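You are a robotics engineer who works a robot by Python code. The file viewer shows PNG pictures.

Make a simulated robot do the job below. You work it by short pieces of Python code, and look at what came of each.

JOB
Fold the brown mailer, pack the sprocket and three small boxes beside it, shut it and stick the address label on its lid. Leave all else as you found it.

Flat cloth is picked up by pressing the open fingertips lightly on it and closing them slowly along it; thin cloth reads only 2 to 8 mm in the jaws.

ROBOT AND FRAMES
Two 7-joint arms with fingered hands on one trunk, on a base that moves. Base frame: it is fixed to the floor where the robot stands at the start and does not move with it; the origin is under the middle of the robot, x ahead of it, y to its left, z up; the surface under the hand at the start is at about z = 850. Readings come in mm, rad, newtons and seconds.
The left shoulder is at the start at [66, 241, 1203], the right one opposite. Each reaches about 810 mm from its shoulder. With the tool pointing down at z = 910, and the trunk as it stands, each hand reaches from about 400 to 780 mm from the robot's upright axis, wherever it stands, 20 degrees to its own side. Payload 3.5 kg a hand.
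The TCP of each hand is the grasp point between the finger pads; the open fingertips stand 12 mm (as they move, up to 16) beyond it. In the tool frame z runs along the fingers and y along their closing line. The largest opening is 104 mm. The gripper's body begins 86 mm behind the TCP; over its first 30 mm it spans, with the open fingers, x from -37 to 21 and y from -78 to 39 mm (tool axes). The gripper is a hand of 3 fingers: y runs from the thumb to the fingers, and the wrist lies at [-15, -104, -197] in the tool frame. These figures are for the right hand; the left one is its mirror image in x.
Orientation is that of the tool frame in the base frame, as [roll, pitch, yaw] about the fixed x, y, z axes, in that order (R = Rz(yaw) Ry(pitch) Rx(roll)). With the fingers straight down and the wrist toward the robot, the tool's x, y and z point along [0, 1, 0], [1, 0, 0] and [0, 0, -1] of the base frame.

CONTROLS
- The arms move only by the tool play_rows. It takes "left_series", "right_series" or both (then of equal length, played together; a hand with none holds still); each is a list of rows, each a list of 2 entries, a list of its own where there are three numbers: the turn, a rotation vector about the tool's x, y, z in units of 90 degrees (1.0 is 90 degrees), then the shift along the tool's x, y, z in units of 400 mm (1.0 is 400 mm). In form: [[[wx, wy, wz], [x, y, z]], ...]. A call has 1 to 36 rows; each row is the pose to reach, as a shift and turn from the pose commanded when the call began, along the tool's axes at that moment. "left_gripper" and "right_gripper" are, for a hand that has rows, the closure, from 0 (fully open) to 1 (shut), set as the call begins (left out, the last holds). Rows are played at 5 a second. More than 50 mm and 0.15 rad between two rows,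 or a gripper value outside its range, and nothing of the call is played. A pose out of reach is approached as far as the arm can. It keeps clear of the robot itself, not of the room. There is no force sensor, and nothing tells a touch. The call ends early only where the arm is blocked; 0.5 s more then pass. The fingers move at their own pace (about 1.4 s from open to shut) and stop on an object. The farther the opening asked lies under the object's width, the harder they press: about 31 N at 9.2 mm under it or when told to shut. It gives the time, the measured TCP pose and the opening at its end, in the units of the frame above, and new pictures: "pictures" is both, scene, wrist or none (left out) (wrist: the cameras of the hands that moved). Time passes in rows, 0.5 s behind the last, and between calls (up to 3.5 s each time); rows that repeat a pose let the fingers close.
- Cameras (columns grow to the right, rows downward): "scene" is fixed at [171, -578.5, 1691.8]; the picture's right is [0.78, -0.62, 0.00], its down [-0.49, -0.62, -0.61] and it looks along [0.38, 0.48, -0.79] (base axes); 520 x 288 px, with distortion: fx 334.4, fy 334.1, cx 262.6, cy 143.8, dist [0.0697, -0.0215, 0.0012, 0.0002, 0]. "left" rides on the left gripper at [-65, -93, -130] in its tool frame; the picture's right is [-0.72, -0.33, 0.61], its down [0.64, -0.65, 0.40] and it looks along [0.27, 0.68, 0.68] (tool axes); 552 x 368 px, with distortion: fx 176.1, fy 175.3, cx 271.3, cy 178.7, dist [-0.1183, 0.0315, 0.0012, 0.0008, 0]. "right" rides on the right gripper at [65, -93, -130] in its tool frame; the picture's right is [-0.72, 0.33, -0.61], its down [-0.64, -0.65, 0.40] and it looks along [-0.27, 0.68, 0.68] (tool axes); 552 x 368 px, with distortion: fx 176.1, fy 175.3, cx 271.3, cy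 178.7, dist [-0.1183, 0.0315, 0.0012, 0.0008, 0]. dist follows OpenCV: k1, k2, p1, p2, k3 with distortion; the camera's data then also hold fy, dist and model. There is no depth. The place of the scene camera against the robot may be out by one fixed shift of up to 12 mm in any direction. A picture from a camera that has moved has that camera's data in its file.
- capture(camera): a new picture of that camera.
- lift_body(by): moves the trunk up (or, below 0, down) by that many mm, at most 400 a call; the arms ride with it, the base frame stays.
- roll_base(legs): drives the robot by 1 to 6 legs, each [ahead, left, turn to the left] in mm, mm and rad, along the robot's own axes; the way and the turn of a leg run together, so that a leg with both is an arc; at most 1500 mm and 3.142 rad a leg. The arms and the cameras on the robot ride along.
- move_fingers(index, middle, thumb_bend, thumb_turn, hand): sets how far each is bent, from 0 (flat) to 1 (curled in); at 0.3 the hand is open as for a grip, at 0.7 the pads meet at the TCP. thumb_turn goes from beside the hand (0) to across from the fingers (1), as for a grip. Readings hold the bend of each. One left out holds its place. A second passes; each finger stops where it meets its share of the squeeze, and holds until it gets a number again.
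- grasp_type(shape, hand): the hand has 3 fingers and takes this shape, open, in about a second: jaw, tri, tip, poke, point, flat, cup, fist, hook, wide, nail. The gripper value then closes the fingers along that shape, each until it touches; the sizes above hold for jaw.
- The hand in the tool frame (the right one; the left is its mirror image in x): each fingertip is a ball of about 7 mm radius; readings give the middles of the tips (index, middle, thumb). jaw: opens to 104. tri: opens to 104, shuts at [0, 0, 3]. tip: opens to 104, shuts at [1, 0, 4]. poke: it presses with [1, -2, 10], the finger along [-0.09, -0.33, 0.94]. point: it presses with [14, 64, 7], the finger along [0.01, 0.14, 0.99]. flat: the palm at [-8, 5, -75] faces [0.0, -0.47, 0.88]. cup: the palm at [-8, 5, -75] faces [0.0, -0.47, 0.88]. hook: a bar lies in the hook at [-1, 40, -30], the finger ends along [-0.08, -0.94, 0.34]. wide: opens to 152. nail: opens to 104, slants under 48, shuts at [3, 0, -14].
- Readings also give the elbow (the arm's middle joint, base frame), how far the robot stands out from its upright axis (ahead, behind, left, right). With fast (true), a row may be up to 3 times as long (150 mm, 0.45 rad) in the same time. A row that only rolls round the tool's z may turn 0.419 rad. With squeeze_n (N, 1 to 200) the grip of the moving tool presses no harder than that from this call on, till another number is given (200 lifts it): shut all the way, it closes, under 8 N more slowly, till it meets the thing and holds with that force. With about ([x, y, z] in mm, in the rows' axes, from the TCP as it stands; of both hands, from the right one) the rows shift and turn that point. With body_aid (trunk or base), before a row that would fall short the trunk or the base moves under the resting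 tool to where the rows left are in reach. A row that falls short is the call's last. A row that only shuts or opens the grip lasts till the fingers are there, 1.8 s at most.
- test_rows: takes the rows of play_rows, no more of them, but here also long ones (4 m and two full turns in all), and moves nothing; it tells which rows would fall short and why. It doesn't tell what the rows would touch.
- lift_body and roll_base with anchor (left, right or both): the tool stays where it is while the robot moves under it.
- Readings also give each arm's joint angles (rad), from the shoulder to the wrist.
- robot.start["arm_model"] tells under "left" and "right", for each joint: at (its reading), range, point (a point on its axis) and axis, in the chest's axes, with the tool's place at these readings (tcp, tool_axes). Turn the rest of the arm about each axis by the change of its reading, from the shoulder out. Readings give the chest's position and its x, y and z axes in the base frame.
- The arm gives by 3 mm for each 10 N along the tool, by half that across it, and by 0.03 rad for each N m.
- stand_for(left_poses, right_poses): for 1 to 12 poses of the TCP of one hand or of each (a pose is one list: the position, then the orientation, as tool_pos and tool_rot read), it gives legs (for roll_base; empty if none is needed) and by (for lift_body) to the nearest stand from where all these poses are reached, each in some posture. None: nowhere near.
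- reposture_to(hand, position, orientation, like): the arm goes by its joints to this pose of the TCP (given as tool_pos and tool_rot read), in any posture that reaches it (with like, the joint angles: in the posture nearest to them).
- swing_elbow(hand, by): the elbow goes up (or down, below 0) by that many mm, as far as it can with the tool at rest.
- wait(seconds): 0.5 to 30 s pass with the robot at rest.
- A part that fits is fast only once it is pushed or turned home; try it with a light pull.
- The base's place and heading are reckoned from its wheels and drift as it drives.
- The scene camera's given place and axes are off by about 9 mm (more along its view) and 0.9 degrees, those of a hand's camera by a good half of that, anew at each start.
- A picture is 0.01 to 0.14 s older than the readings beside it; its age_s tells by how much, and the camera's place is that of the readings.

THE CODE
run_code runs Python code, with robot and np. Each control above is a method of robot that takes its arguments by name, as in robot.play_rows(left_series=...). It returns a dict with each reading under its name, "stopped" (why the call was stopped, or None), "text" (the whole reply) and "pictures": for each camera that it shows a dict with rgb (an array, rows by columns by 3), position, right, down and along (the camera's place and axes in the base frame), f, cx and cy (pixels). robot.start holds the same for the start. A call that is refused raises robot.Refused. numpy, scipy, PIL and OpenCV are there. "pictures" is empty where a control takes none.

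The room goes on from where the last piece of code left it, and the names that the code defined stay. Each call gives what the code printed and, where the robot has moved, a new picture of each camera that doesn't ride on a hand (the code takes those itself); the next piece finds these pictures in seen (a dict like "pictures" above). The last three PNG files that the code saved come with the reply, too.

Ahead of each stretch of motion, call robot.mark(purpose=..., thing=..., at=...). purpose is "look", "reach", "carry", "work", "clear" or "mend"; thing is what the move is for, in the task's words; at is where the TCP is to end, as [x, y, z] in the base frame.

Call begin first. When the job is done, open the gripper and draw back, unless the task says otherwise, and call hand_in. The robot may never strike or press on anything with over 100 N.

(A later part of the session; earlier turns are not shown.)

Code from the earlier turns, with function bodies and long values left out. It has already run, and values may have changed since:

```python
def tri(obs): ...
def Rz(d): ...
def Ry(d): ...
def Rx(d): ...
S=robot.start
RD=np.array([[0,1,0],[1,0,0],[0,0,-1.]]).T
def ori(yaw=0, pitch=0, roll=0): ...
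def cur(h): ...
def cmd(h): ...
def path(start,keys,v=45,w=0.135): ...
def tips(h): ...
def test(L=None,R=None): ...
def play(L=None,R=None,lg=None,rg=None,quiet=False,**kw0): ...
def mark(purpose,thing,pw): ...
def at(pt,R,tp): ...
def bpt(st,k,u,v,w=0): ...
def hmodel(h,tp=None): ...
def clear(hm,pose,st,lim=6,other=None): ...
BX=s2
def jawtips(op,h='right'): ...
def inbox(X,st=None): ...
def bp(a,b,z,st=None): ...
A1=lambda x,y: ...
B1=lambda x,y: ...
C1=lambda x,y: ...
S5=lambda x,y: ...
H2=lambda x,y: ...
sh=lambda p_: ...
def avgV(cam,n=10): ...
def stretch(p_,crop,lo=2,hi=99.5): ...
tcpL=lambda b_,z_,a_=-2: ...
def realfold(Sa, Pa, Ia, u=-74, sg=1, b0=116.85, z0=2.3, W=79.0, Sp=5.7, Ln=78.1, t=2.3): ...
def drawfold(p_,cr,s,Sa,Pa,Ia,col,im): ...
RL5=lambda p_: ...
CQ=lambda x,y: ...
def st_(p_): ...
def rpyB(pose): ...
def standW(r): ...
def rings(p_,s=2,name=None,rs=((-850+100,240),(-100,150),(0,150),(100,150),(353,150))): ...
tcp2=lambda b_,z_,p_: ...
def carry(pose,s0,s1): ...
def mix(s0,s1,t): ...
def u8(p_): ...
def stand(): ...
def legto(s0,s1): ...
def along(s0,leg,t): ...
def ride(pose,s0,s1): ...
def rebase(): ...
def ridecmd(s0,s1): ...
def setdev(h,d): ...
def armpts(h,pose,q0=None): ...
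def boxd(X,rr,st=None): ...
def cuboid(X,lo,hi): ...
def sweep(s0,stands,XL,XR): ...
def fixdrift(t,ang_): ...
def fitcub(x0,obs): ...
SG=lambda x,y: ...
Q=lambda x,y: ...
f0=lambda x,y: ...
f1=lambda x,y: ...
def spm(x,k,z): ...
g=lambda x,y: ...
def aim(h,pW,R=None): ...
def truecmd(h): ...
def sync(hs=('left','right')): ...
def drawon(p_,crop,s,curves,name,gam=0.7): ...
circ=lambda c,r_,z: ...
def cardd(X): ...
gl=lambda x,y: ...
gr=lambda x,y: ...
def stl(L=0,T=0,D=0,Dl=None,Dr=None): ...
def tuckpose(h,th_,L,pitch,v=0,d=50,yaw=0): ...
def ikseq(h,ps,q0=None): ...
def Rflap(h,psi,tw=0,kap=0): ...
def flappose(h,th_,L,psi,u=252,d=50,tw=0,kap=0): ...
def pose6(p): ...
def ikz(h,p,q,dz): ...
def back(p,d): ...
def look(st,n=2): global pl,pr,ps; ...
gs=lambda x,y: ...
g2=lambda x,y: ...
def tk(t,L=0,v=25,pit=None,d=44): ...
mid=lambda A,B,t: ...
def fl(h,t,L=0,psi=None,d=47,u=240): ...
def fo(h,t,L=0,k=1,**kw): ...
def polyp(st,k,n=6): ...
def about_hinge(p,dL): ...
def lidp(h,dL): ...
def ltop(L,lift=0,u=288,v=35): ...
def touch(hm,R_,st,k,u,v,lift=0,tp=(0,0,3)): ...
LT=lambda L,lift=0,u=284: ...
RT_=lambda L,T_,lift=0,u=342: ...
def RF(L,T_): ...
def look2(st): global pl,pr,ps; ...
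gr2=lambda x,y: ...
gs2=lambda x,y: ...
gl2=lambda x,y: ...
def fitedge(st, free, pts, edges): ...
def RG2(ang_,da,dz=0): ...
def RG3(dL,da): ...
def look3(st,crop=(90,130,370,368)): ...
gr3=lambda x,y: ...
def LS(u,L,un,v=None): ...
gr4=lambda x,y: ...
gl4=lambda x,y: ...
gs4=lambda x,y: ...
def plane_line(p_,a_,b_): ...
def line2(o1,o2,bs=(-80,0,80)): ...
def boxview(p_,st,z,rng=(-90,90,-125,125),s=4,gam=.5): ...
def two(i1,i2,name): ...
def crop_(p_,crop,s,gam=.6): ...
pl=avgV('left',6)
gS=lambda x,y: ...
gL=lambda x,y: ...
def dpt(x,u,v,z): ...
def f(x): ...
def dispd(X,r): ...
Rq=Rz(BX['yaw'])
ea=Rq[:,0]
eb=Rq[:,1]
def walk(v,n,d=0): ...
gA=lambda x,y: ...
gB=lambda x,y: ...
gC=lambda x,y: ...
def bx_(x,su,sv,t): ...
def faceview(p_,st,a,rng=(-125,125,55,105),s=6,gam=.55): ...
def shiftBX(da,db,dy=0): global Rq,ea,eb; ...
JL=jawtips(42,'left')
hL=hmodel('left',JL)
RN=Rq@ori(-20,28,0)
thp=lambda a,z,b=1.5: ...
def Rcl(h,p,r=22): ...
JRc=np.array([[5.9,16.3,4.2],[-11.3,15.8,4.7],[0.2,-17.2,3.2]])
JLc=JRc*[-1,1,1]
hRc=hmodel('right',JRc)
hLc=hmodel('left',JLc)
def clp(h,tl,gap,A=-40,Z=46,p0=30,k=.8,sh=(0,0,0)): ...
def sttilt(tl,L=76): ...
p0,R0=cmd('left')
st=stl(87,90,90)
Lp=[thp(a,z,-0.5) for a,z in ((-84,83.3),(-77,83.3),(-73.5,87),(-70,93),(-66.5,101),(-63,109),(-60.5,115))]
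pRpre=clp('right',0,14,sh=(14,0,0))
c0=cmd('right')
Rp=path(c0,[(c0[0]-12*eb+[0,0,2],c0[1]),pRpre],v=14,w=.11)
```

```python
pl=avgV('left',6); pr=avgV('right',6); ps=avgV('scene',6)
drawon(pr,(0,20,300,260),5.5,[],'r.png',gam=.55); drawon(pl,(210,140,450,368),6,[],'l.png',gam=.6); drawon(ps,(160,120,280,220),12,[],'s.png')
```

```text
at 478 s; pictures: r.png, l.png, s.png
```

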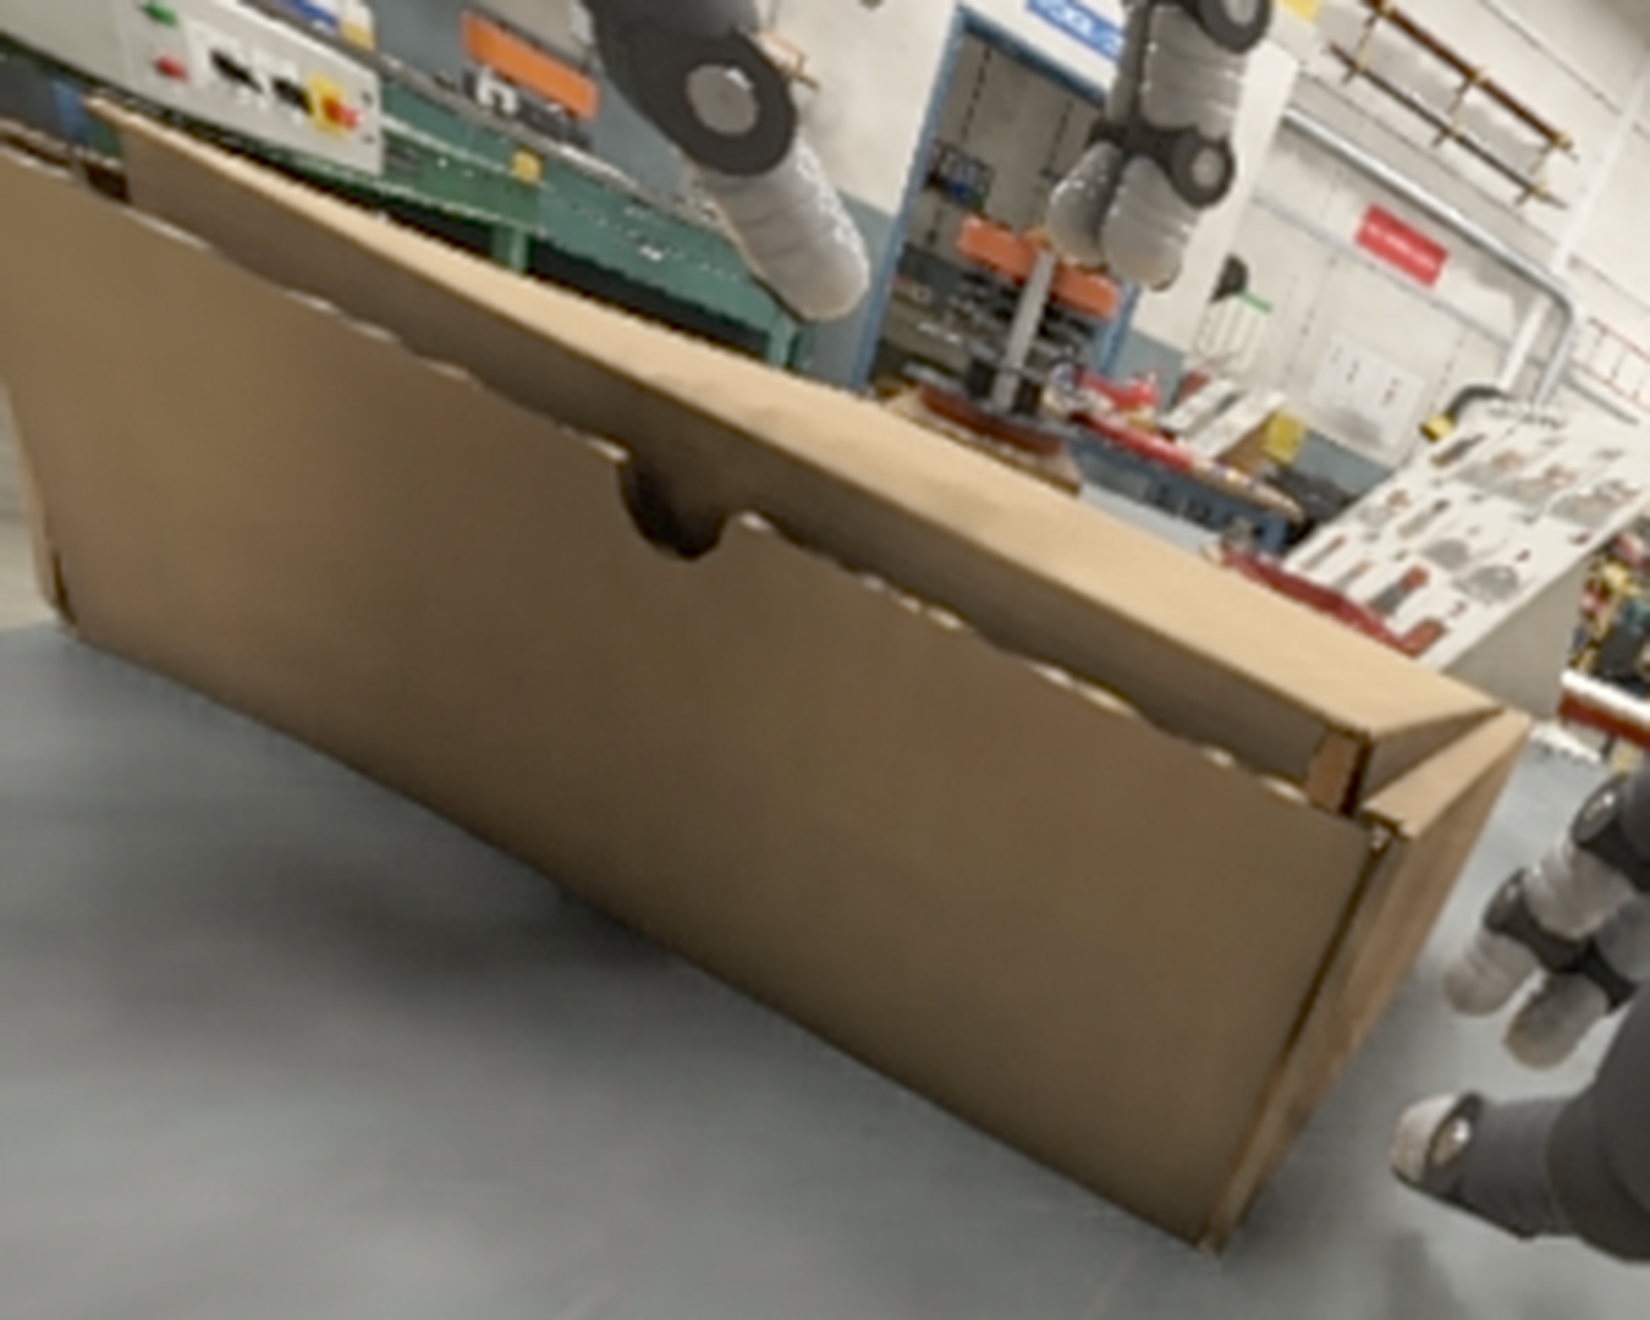

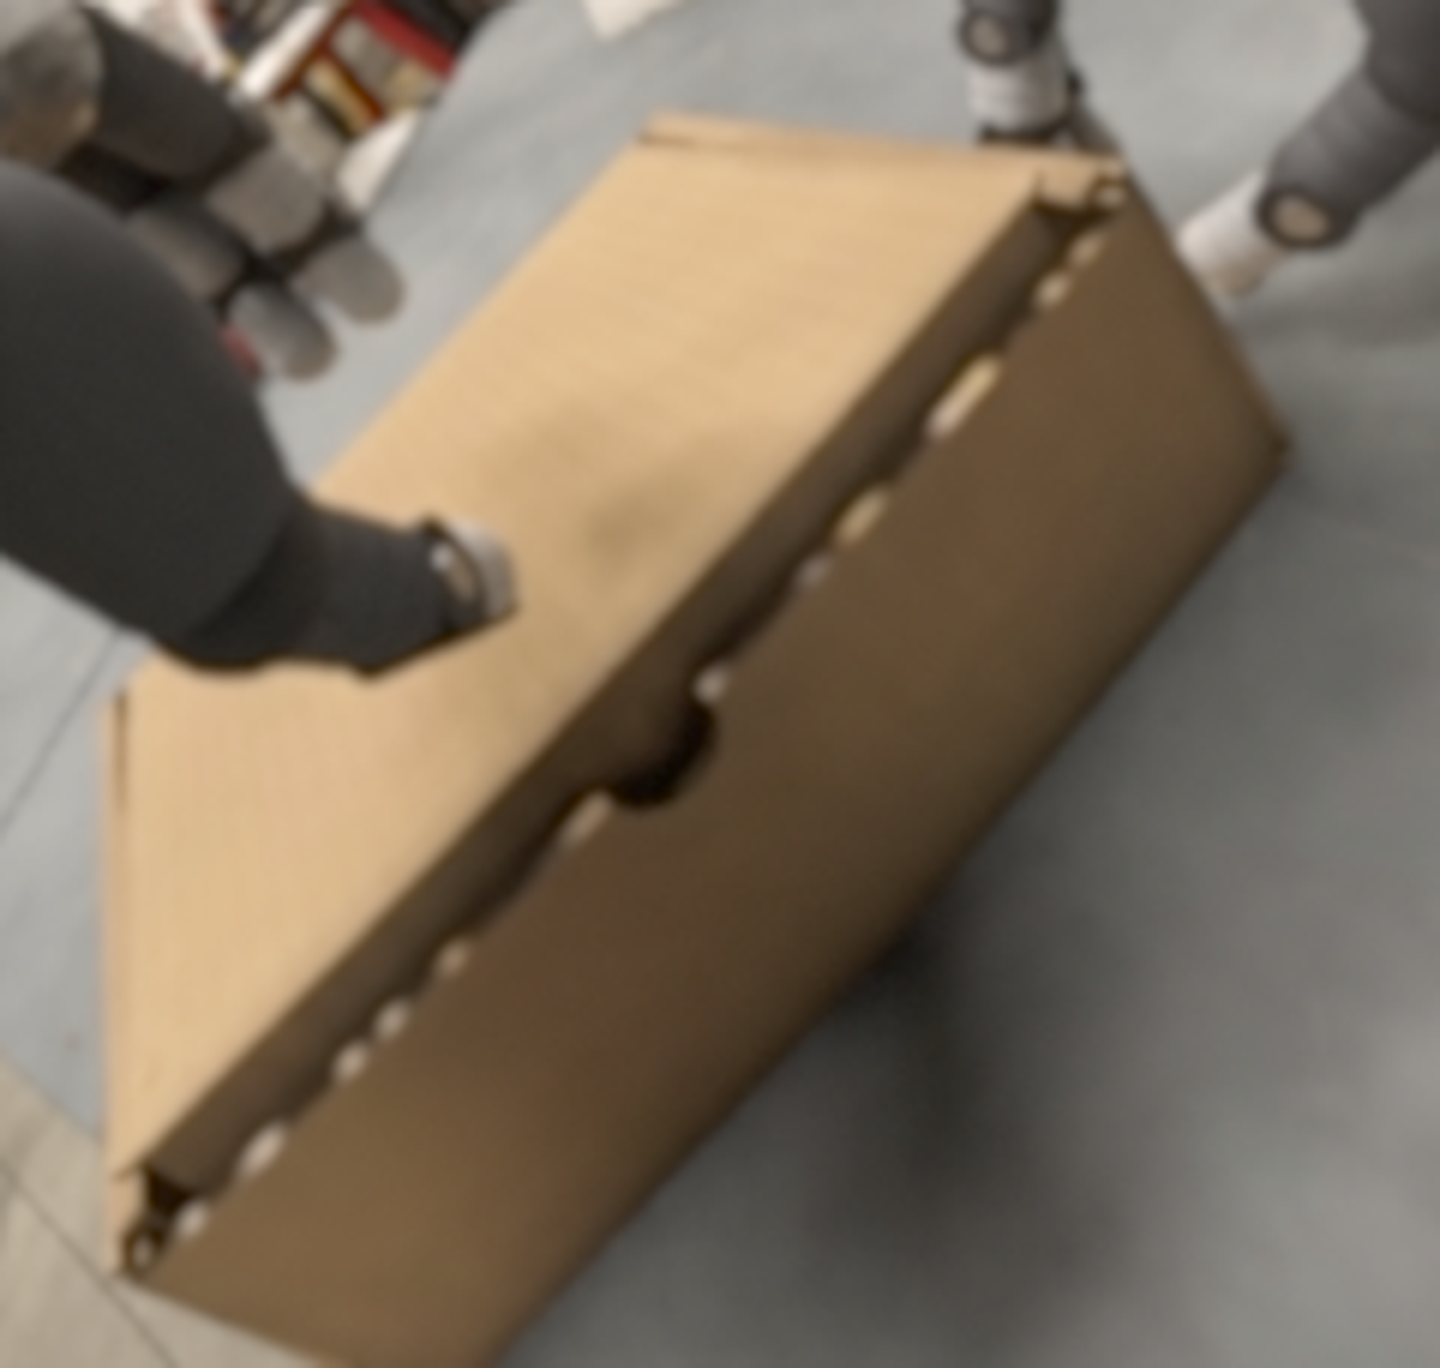

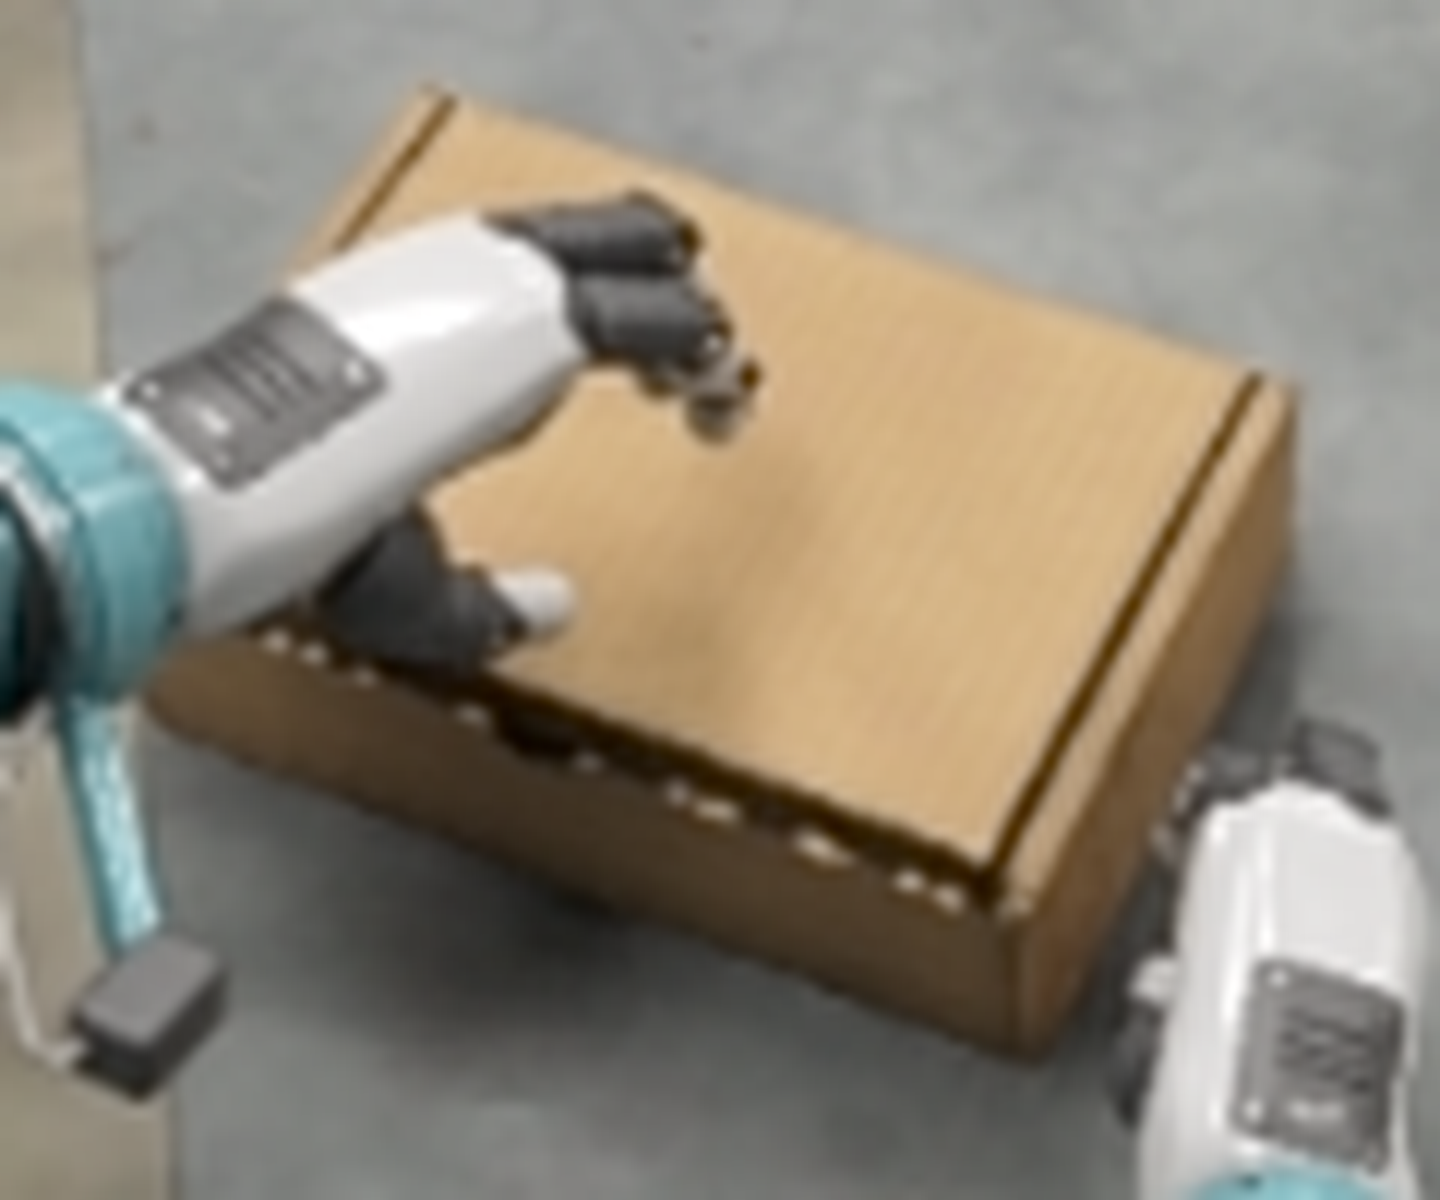

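```python
gR=lambda x,y:(x/5.5-.5,20+y/5.5-.5); gL=lambda x,y:(210+x/6-.5,140+y/6-.5); gS=lambda x,y:(160+x/12-.5,120+y/12-.5)
pts=[(pr,'L',304,-108,-1.1,gR(1372,735)),(pr,'L',304,108,-1.1,gR(88,100)),(pr,'Sr',-77.5,-198,-1.1,gR(1412,830)),(pr,'Sr',77.5,-198,-1.1,gR(1530,718)),(pr,'base',-77.5,-119,-1.1,gR(1215,1255)),(pr,'base',-77.5,118,-1.1,gR(65,625)),
 (pl,'L',304,-108,-1.1,gL(1040,178)),(pl,'L',304,108,-1.1,gL(118,1172)),(pl,'Sr',77.5,-198,-1.1,gL(662,112)),(pl,'Sl',77.5,198,-1.1,gL(100,700)),(pl,'Sl',-77.5,198,-1.1,gL(112,1272)),(pl,'base',-77.5,-119,-1.1,gL(1295,448)),
 (ps,'Sr',77.5,-198,-1.1,gS(1298,382)),(ps,'Sl',77.5,198,-1.1,gS(428,85)),(ps,'base',-77.5,-119,-1.1,gS(1030,1062))]
s_=fitedge(stl(86,86,90),['a','b','yaw','L'],pts,[])
s2=fitedge(stl(86,86,90),['a','b','yaw','L','z'],pts[:6],[])
print(inbox(bp(0,0,0,s_)).round(1))
print('lid corner',tri([(pr,gR(1372,735)),(pl,gL(1040,178))]),'wall corner',tri([(pr,gR(1412,830)),(pl,gL(1122,160))]))
```

```text
{'a': -18.9, 'b': -19.0, 'yaw': 53.7, 'L': 85.7} [-0.9 -1.1  1.   0.3  1.  -0.7  1.5 -0.6 -0.1 -0.5  0.6  1.7  0.3 -1.  -0.4  2.5 -1.3 -0.4 -0.7  1.8 -0.5  1.5  1.5  1.   1.2 -0.6  0.4 -0.6  1.7  0.8]
{'a': -19.1, 'b': -19.2, 'yaw': 53.8, 'L': 85.8, 'z': -0.2} [-1.  -0.8 -0.1  0.2  0.8 -0.4  1.3 -0.6 -0.2 -0.3 -0.3  1.9]
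[ 7.7 -2.2  0. ]
lid corner (array([  25.70969158, -141.3113087 ,   87.90182162]), [0.5490835015848236, 0.5490835015848256]) wall corner (array([  32.67262515, -151.25645264,   79.85300571]), [0.08400763080272441, 0.0840076308027302])
at 478 s; pictures: none, as the robot has not moved
```

```python
BX.update({k:s_[k] for k in ('a','b','yaw')}); shiftBX(0,0)
def lidc(h,dd,gap,z0=89.3,d=135,p=12):
    s=1 if h=='left' else -1; an=np.radians(3.5+dd); an0=np.radians(3.5)
    return at(bp(75-d*np.cos(an),s*(108.2+7+gap),z0+d*(np.sin(an)-np.sin(an0))),Rcl(h,p,25),(JLc if h=='left' else JRc)[0])
for h,hm_ in (('left',hLc),('right',hRc)):
    for dd,gp in ((0,7),(0,0),(10,0)): print(h,dd,gp,clear(hm_,lidc(h,dd,gp),stl(86.2-dd,86,90),6))
    ikseq(h,[lidc(h,0,7),lidc(h,10,0)])
sync()
Lp=path(cmd('left'),[at(bp(-55,118,122),Rcl('left',14,22),JLc[0]),lidc('left',0,8,z0=100),lidc('left',0,7,z0=90)],v=35)
Rp=path(cmd('right'),[at(bp(-50,-140,92),Rcl('right',16,24),JRc[0]),lidc('right',0,10,z0=96),lidc('right',0,7,z0=90)],v=20,w=.08)
for p in Lp: print('L',inbox(p[0]).round(),clear(hL,p,stl(86.2,86,90),6),clear(hLc,p,stl(86.2,86,90),6))
for p in Rp: print('R',inbox(p[0]).round(),clear(hRc,p,stl(86.2,86,90),6,other=(hLc,Lp[-1])))
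test(L=Lp,R=Rp)
```

```text
left 0 7 {'idx-Sl': 5, 'idxTip-Sl': 2, 'idx-Pl': 5, 'idxTip-Pl': 2}
left 0 0 {'thbTip-F': 3, 'idx-L': 3, 'idxTip-L': 1, 'idxTip-EFl': 5, 'thbTip-EFl': 4, 'idx-Dl': 3, 'idxTip-Dl': 1, 'idx-Sl': 4, 'idxTip-Sl': 2, 'mid-Sl': 6, 'midTip-Sl': 5, 'idx-Pl': 4, 'idxTip-Pl': 1, 'mid-Pl': 6, 'midTip-Pl': 5, 'idx-Il': 5, 'idxTip-Il': 2}
left 10 0 {'idx-L': 3, 'idxTip-L': 1, 'idx-Dl': 3, 'idxTip-Dl': 1}
   left [-76. 129.  87.] e 0.000 [ 0.93  0.63 -1.59  1.99 -0.02 -0.93  1.79] wd [364] elbow [-306.  484.  292.]
   left [-72. 122. 110.] e 0.000 [ 0.98  0.62 -1.57  2.04  0.05 -0.98  1.76] wd [354] elbow [-297.  482.  301.]
right 0 7 {'idxTip-EFr': 6, 'idx-Sr': 5, 'idxTip-Sr': 2, 'idx-Pr': 5, 'idxTip-Pr': 2, 'idxTip-Ir': 6}
right 0 0 {'thbTip-F': 3, 'idx-L': 3, 'idxTip-L': 1, 'idxTip-EFr': 5, 'thbTip-EFr': 4, 'idx-Dr': 3, 'idxTip-Dr': 1, 'idx-Sr': 5, 'idxTip-Sr': 2, 'mid-Sr': 4, 'midTip-Sr': 3, 'idx-Pr': 4, 'idxTip-Pr': 1, 'mid-Pr': 4, 'midTip-Pr': 3, 'idx-Ir': 5, 'idxTip-Ir': 2}
right 10 0 {'idx-L': 3, 'idxTip-L': 1, 'idx-Dr': 3, 'idxTip-Dr': 1}
   right [ -76. -129.   87.] e 0.000 [ 0.08  1.15 -0.71  2.18 -0.   -0.62  1.59] wd [321] elbow [-380. -434.  322.]
   right [ -72. -122.  110.] e 0.000 [ 0.13  1.18 -0.71  2.24  0.07 -0.68  1.57] wd [306] elbow [-372. -436.  329.]
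L [-52.  26. 128.] {} {}
L [-58.  59. 126.] {} {}
L [-65.  92. 123.] {} {}
L [-71. 125. 120.] {} {}
L [-76. 130.  98.] {} {}
L [-76. 129.  88.] {'idxTip-Sl': 5, 'idxTip-Pl': 5} {'idx-Sl': 6, 'idxTip-Sl': 3, 'idx-Pl': 6, 'idxTip-Pl': 3}
R [ -52. -146.   52.] {}
R [ -57. -147.   64.] {}
R [ -62. -147.   77.] {}
R [ -66. -147.   89.] {}
R [ -76. -132.   94.] {}
R [ -76. -129.   88.] {'idx-Sr': 5, 'idxTip-Sr': 2, 'idx-Pr': 5, 'idxTip-Pr': 2}
6 rows: every row is in reach
left fingertips at the last pose, as now bent (base frame): [[318.0, 6.0, 942.0], [311.0, 20.0, 935.0], [266.0, -16.0, 929.0]]
right fingertips at the last pose, as now bent (base frame): [[428.0, -212.0, 940.0], [437.0, -225.0, 933.0], [403.0, -233.0, 931.0]]
at 478 s; pictures: scene
```

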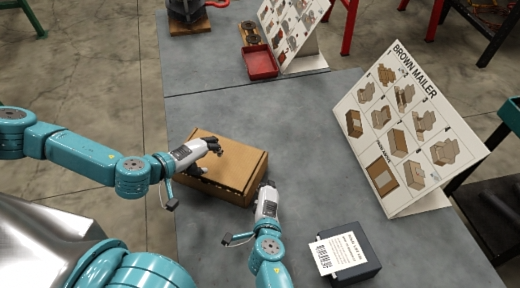

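```python
mark('mend','brown mailer lid',Rp[-1][0])
play(L=Lp,R=Rp,lg=0.82,squeeze_n=30)
print(inbox(tips('left')[0]).round(1),inbox(tips('right')[0]).round(1))
st=stl(86.2,86,90); look(st,3)
for p_,n,h in ((pl,'l.png','left'),(pr,'r.png','right')):
    drawon(p_,(196,130,356,270),8,[(polyp(st,'L'),'red'),(polyp(st,'Pr'),'yellow'),(polyp(st,'Pl'),'yellow'),([tips(h)[0]],'lime')],n)
```

```text
left at [-169.5   -1.1   86.9] [ 48.1  13.4 -24.4] dev [-1.4  2.6 -1. ] 0.2deg open 18.8 q [ 0.92  0.64 -1.57  2.   -0.02 -0.92  1.77]
   tips [[-154.6, 7.4, 88.8], [-166.3, 17.7, 81.8], [-178.7, -13.9, 80.8]] tool [[-5.7, 15.7, 4.3], [11.4, 15.6, 4.1], [1.0, -16.7, 2.5]]
right at [  38.1 -157.7   86.2] [59.4 12.9 24.4] dev [-2.2 -0.9 -1.7] 0.4deg open 16.9 q [ 0.05  1.15 -0.68  2.18  0.02 -0.62  1.56]
   tips [[42.0, -140.1, 88.3], [55.0, -148.6, 80.6], [27.3, -169.9, 79.9]] tool [[6.0, 16.6, 4.2], [-11.3, 15.8, 4.7], [0.2, -17.2, 3.2]]
[-59.1 125.   88.8] [ -61.5 -120.8   88.3]
at 480 s; pictures: scene, s.png, l.png, r.png
```

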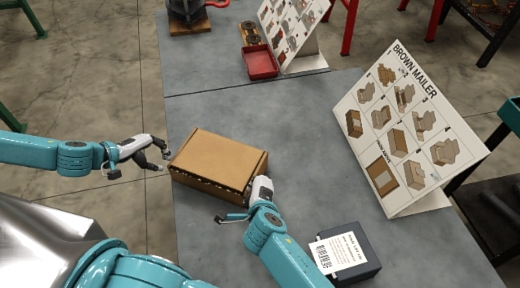

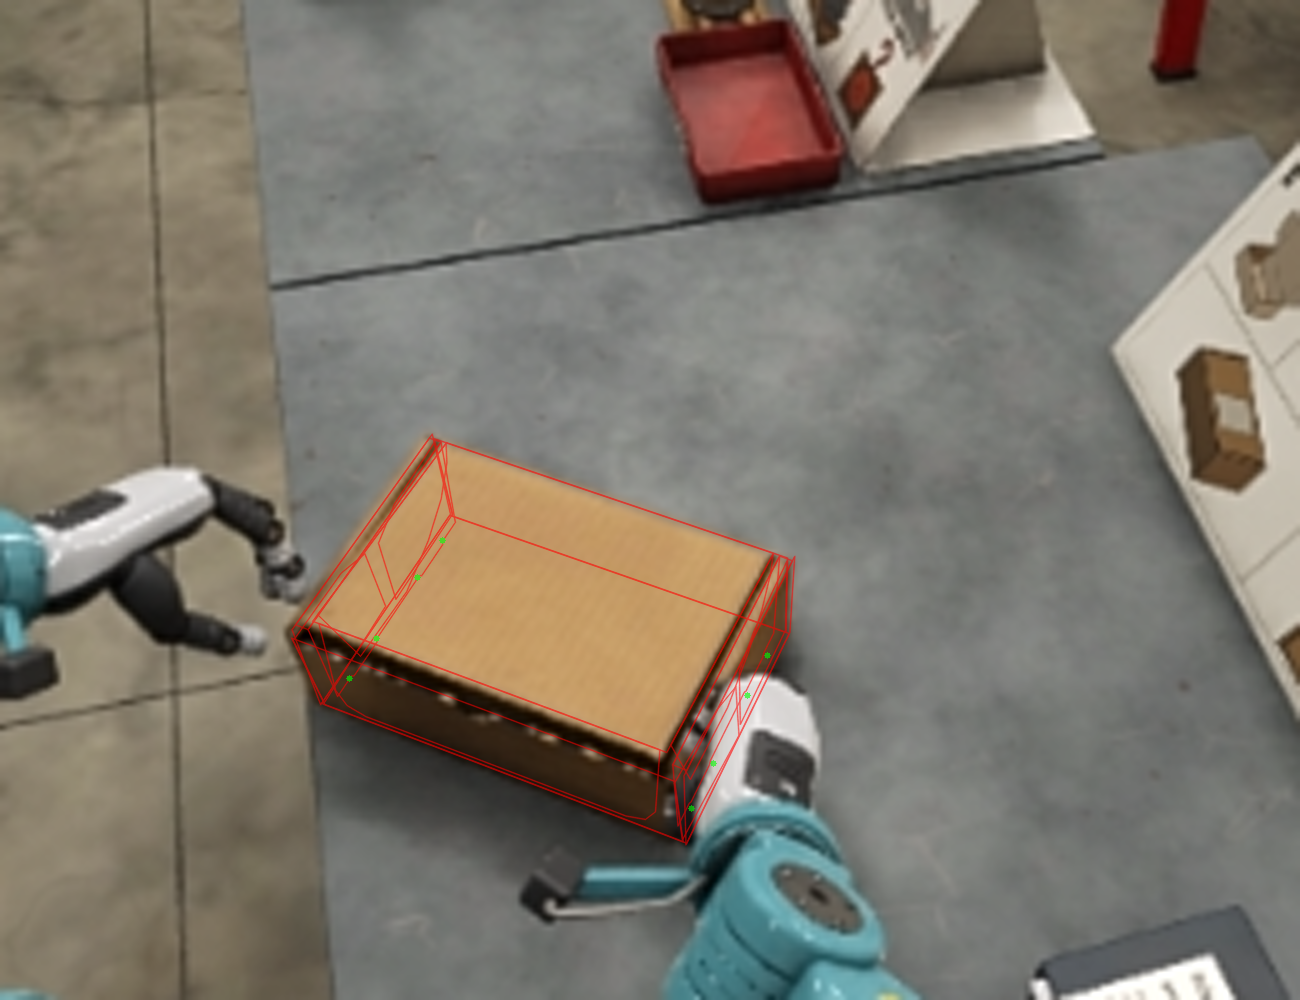

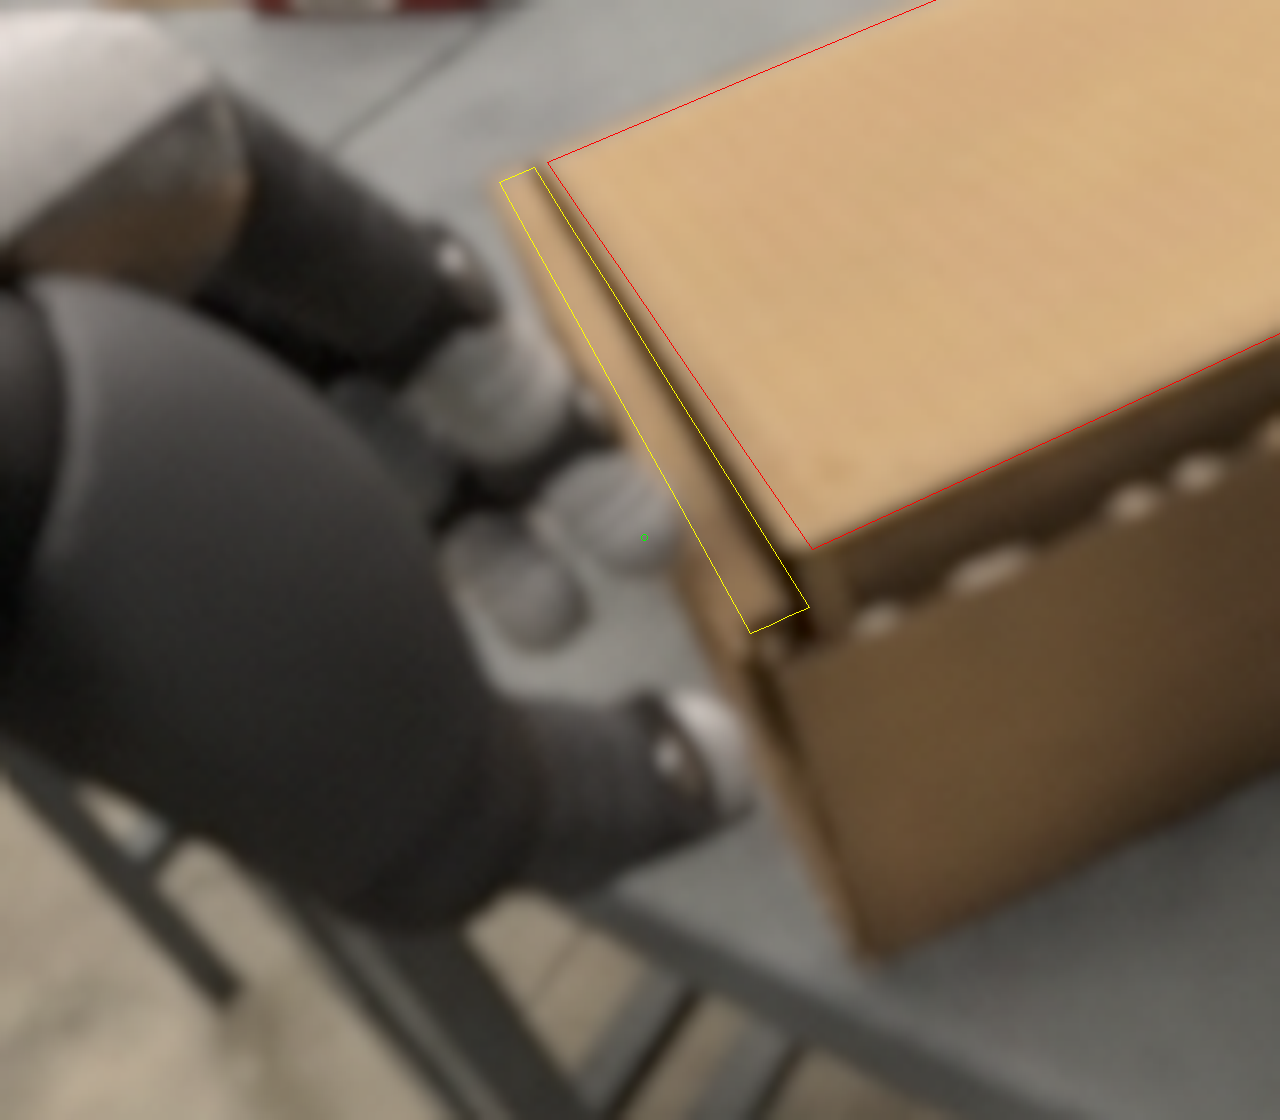

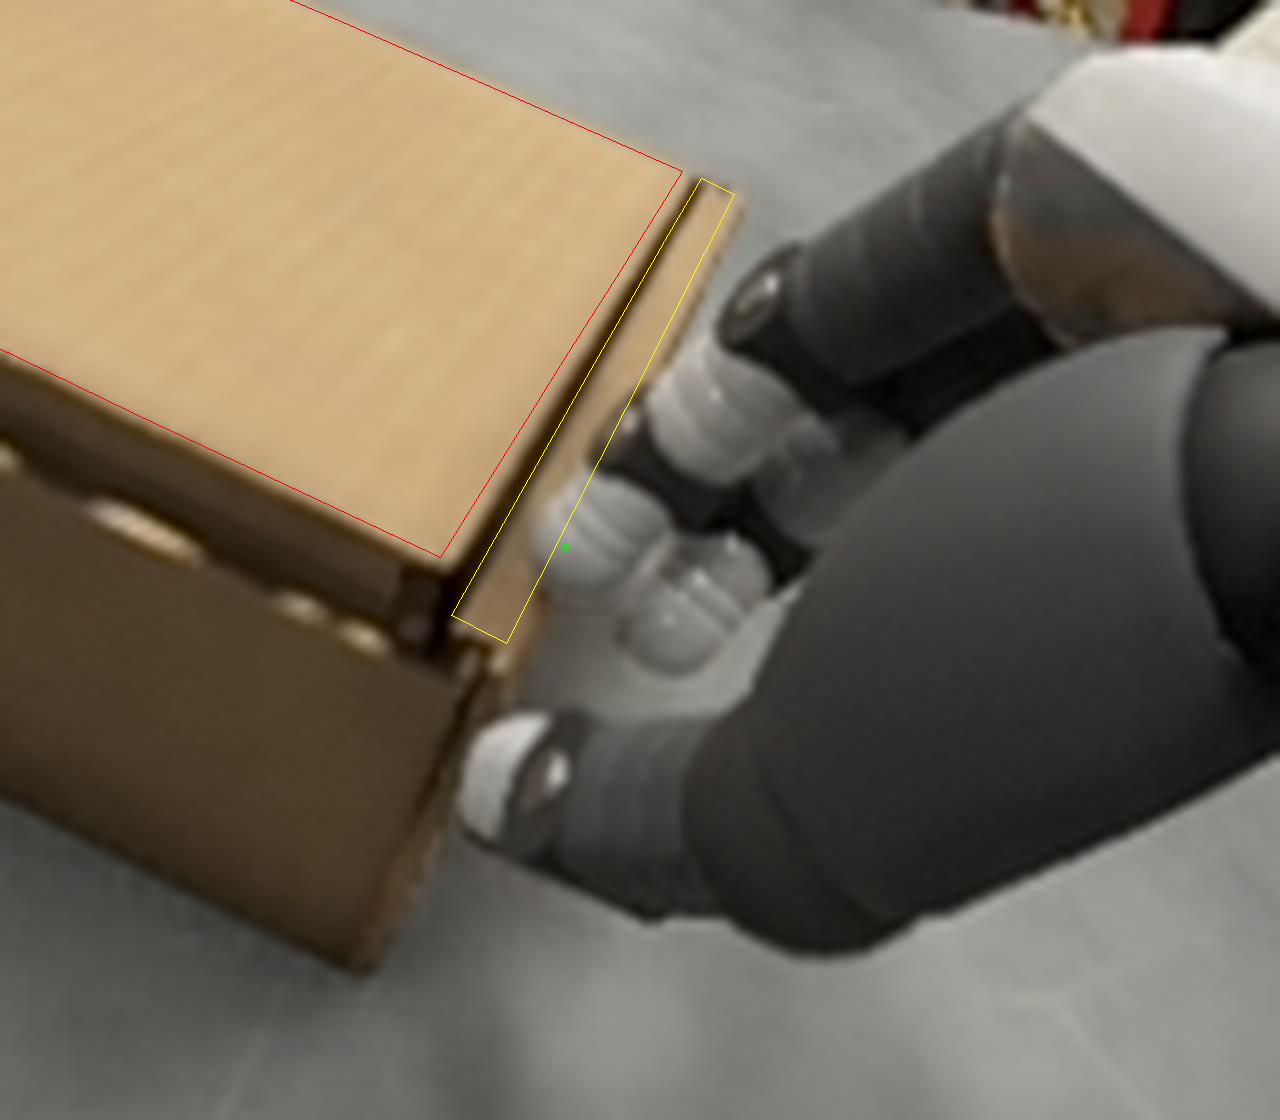

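```python
cl,cr_=cmd('left'),cmd('right'); ml,mr=cur('left')[0],cur('right')[0]
dL=-13.2*eb; dR=8.8*eb+1.2*ea+[0,0,.4]
mark('mend','brown mailer lid',cr_[0]+dR+[0,0,24])
play(L=[(cl[0]+dL*t,cl[1]) for t in (.6,1)],R=[(cr_[0]+dR*t,cr_[1]) for t in (.6,1)],quiet=True)
eL=(cur('left')[0]-ml-dL)@Rq; eR=(cur('right')[0]-mr-dR)@Rq
print('short by',eL.round(1),eR.round(1),inbox(tips('left')[0]).round(1),inbox(tips('right')[0]).round(1),S['left_fingertips'],S['right_fingertips'])
if eL[1]-eR[1]>1.5:
    cl,cr_=cmd('left'),cmd('right')
    arc=lambda dd:135*(np.cos(np.radians(3.5))-np.cos(np.radians(3.5+dd)))*ea+135*(np.sin(np.radians(3.5+dd))-np.sin(np.radians(3.5)))*np.array([0,0,1.])
    play(L=[(cl[0]+arc(d),cl[1]) for d in (1.5,4.5,8,10.5)],R=[(cr_[0]+arc(d),cr_[1]) for d in (1.5,4.5,8,10.5)])
look(stl(76,76,90),3)
```

```text
short by [0.2 2.4 0.8] [ 2.1 -2.6  1.1] [-58.9 115.6  90.2] [ -59.2 -115.4   89.3] [[-4.7, 15.7, 3.1], [11.4, 15.6, 4.1], [0.1, -17.2, 3.1]] [[5.2, 15.5, 4.2], [-11.3, 15.8, 4.7], [0.2, -17.2, 3.2]]
left at [-158.7   -5.9  112.1] [ 48.7  13.3 -23.9] dev [-3.5  2.5 -0.2] 0.7deg open 18.7 q [ 0.97  0.61 -1.56  2.04  0.04 -1.01  1.75]
   tips [[-143.6, 2.8, 114.5], [-155.8, 13.0, 107.1], [-167.3, -19.8, 105.7]] tool [[-6.1, 16.1, 3.9], [11.4, 15.6, 4.1], [0.1, -17.2, 3.1]]
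right at [  39.9 -149.3  110. ] [58.8 12.9 23.8] dev [ 3.7 -1.7 -2.7] 0.8deg open 17.9 q [ 0.13  1.16 -0.68  2.23  0.11 -0.7   1.52]
   tips [[44.5, -132.5, 111.6], [56.9, -140.4, 104.5], [29.1, -161.5, 103.7]] tool [[5.0, 16.2, 4.2], [-11.3, 15.8, 4.7], [0.2, -17.2, 3.2]]
at 482 s; pictures: scene, l.png, r.png, s.png
```

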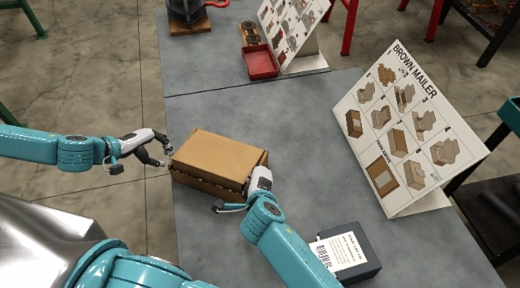

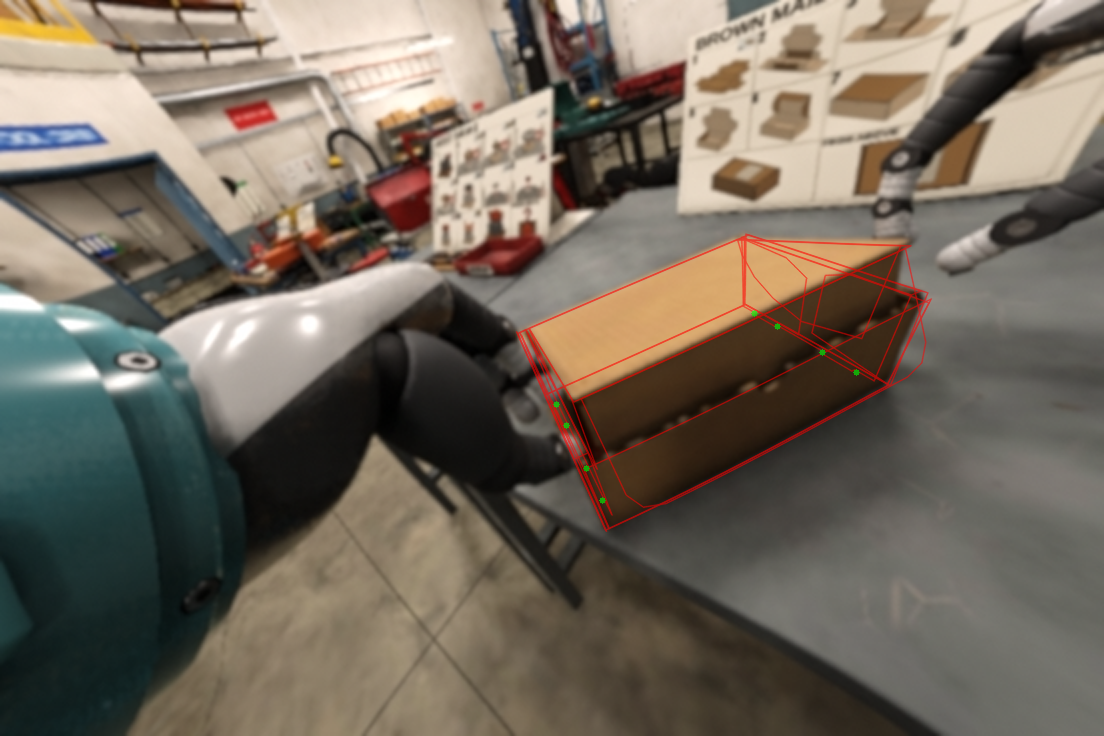

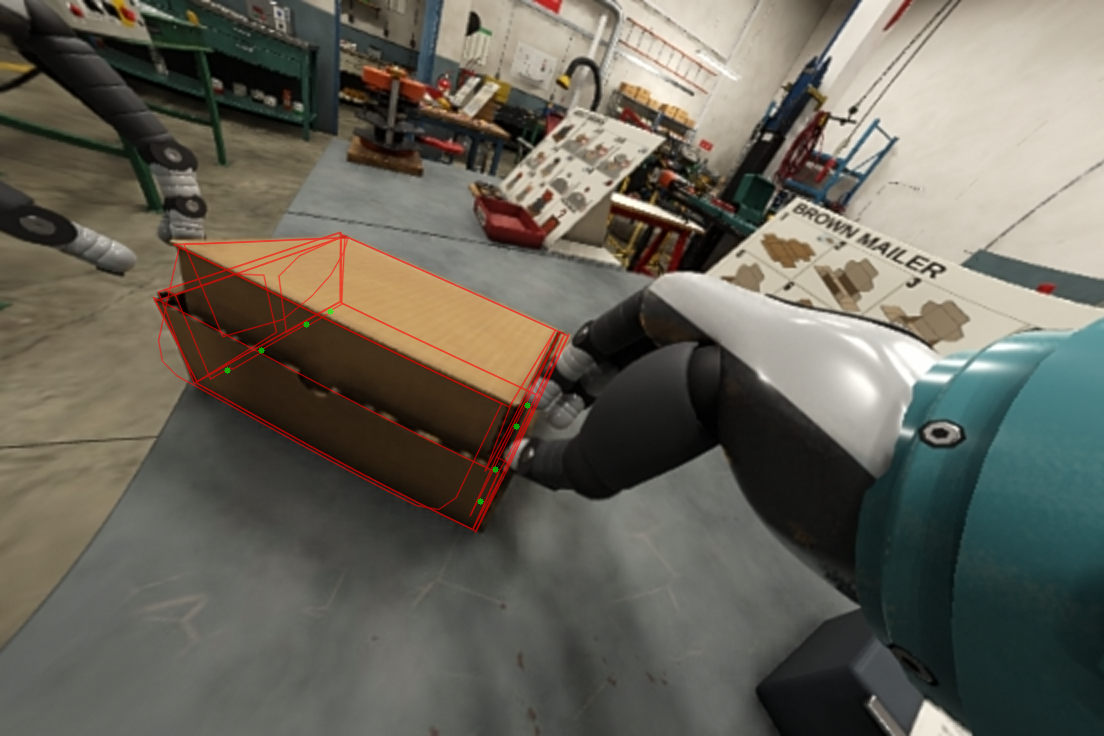

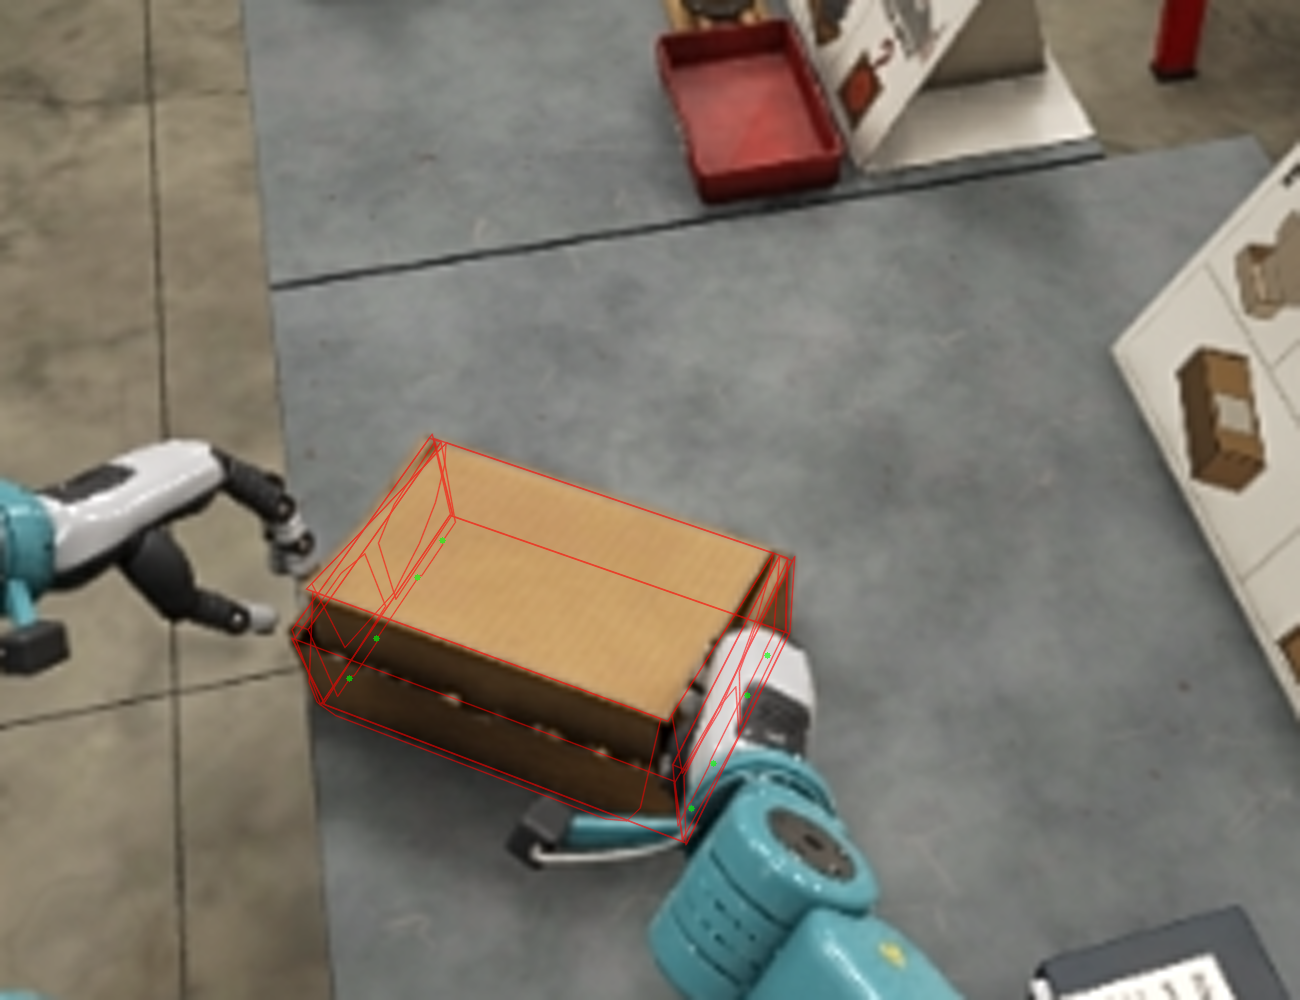

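```python
cl,cr_=cmd('left'),cmd('right')
Lp=path(cl,[(cl[0]+22*eb,cl[1],12),clp('left',0,12,Z=62,p0=26),clp('left',0,6)],v=28,w=.12)
Rp=path(cr_,[(cr_[0]-22*eb,cr_[1],12),clp('right',0,12,Z=62,p0=26),clp('right',0,6)],v=28,w=.12)
st=stl(76,76,90)
print([clear(hLc,p,st,4) for p in Lp[1:]],[clear(hRc,p,st,4) for p in Rp[1:]])
mark('mend','brown mailer',Rp[-1][0])
play(L=Lp,R=Rp)
print(inbox(tips('left')[0]).round(1),inbox(tips('right')[0]).round(1))
look(st,3)
```

```text
[{}, {}, {}, {}, {}] [{}, {}, {}, {}, {}]
left at [-163.6   19.5   39.8] [ 42.4  31.7 -18.9] dev [-0.   0.4  0.5] 0.2deg open 19.5 q [ 0.69  0.57 -1.54  1.76 -0.68 -0.83  2.  ]
   tips [[-148.9, 27.6, 46.4], [-159.7, 40.0, 41.0], [-170.7, 8.0, 28.7]] tool [[-5.9, 16.5, 4.3], [11.4, 16.9, 4.4], [0.1, -17.2, 3.1]]
right at [  61.2 -143.7   41.5] [65.3 31.8 18.9] dev [0.5 2.  2.2] 0.3deg open 18.4 q [-0.23  0.78 -0.4   1.92 -0.7  -0.33  1.71]
   tips [[64.1, -127.4, 48.6], [78.8, -134.3, 42.0], [52.2, -153.8, 30.4]] tool [[6.2, 16.4, 3.9], [-11.3, 15.8, 4.7], [0.2, -17.2, 3.2]]
[-39.4 132.4  46.4] [ -38.2 -131.1   48.6]
at 484 s; pictures: scene, l.png, r.png, s.png
```

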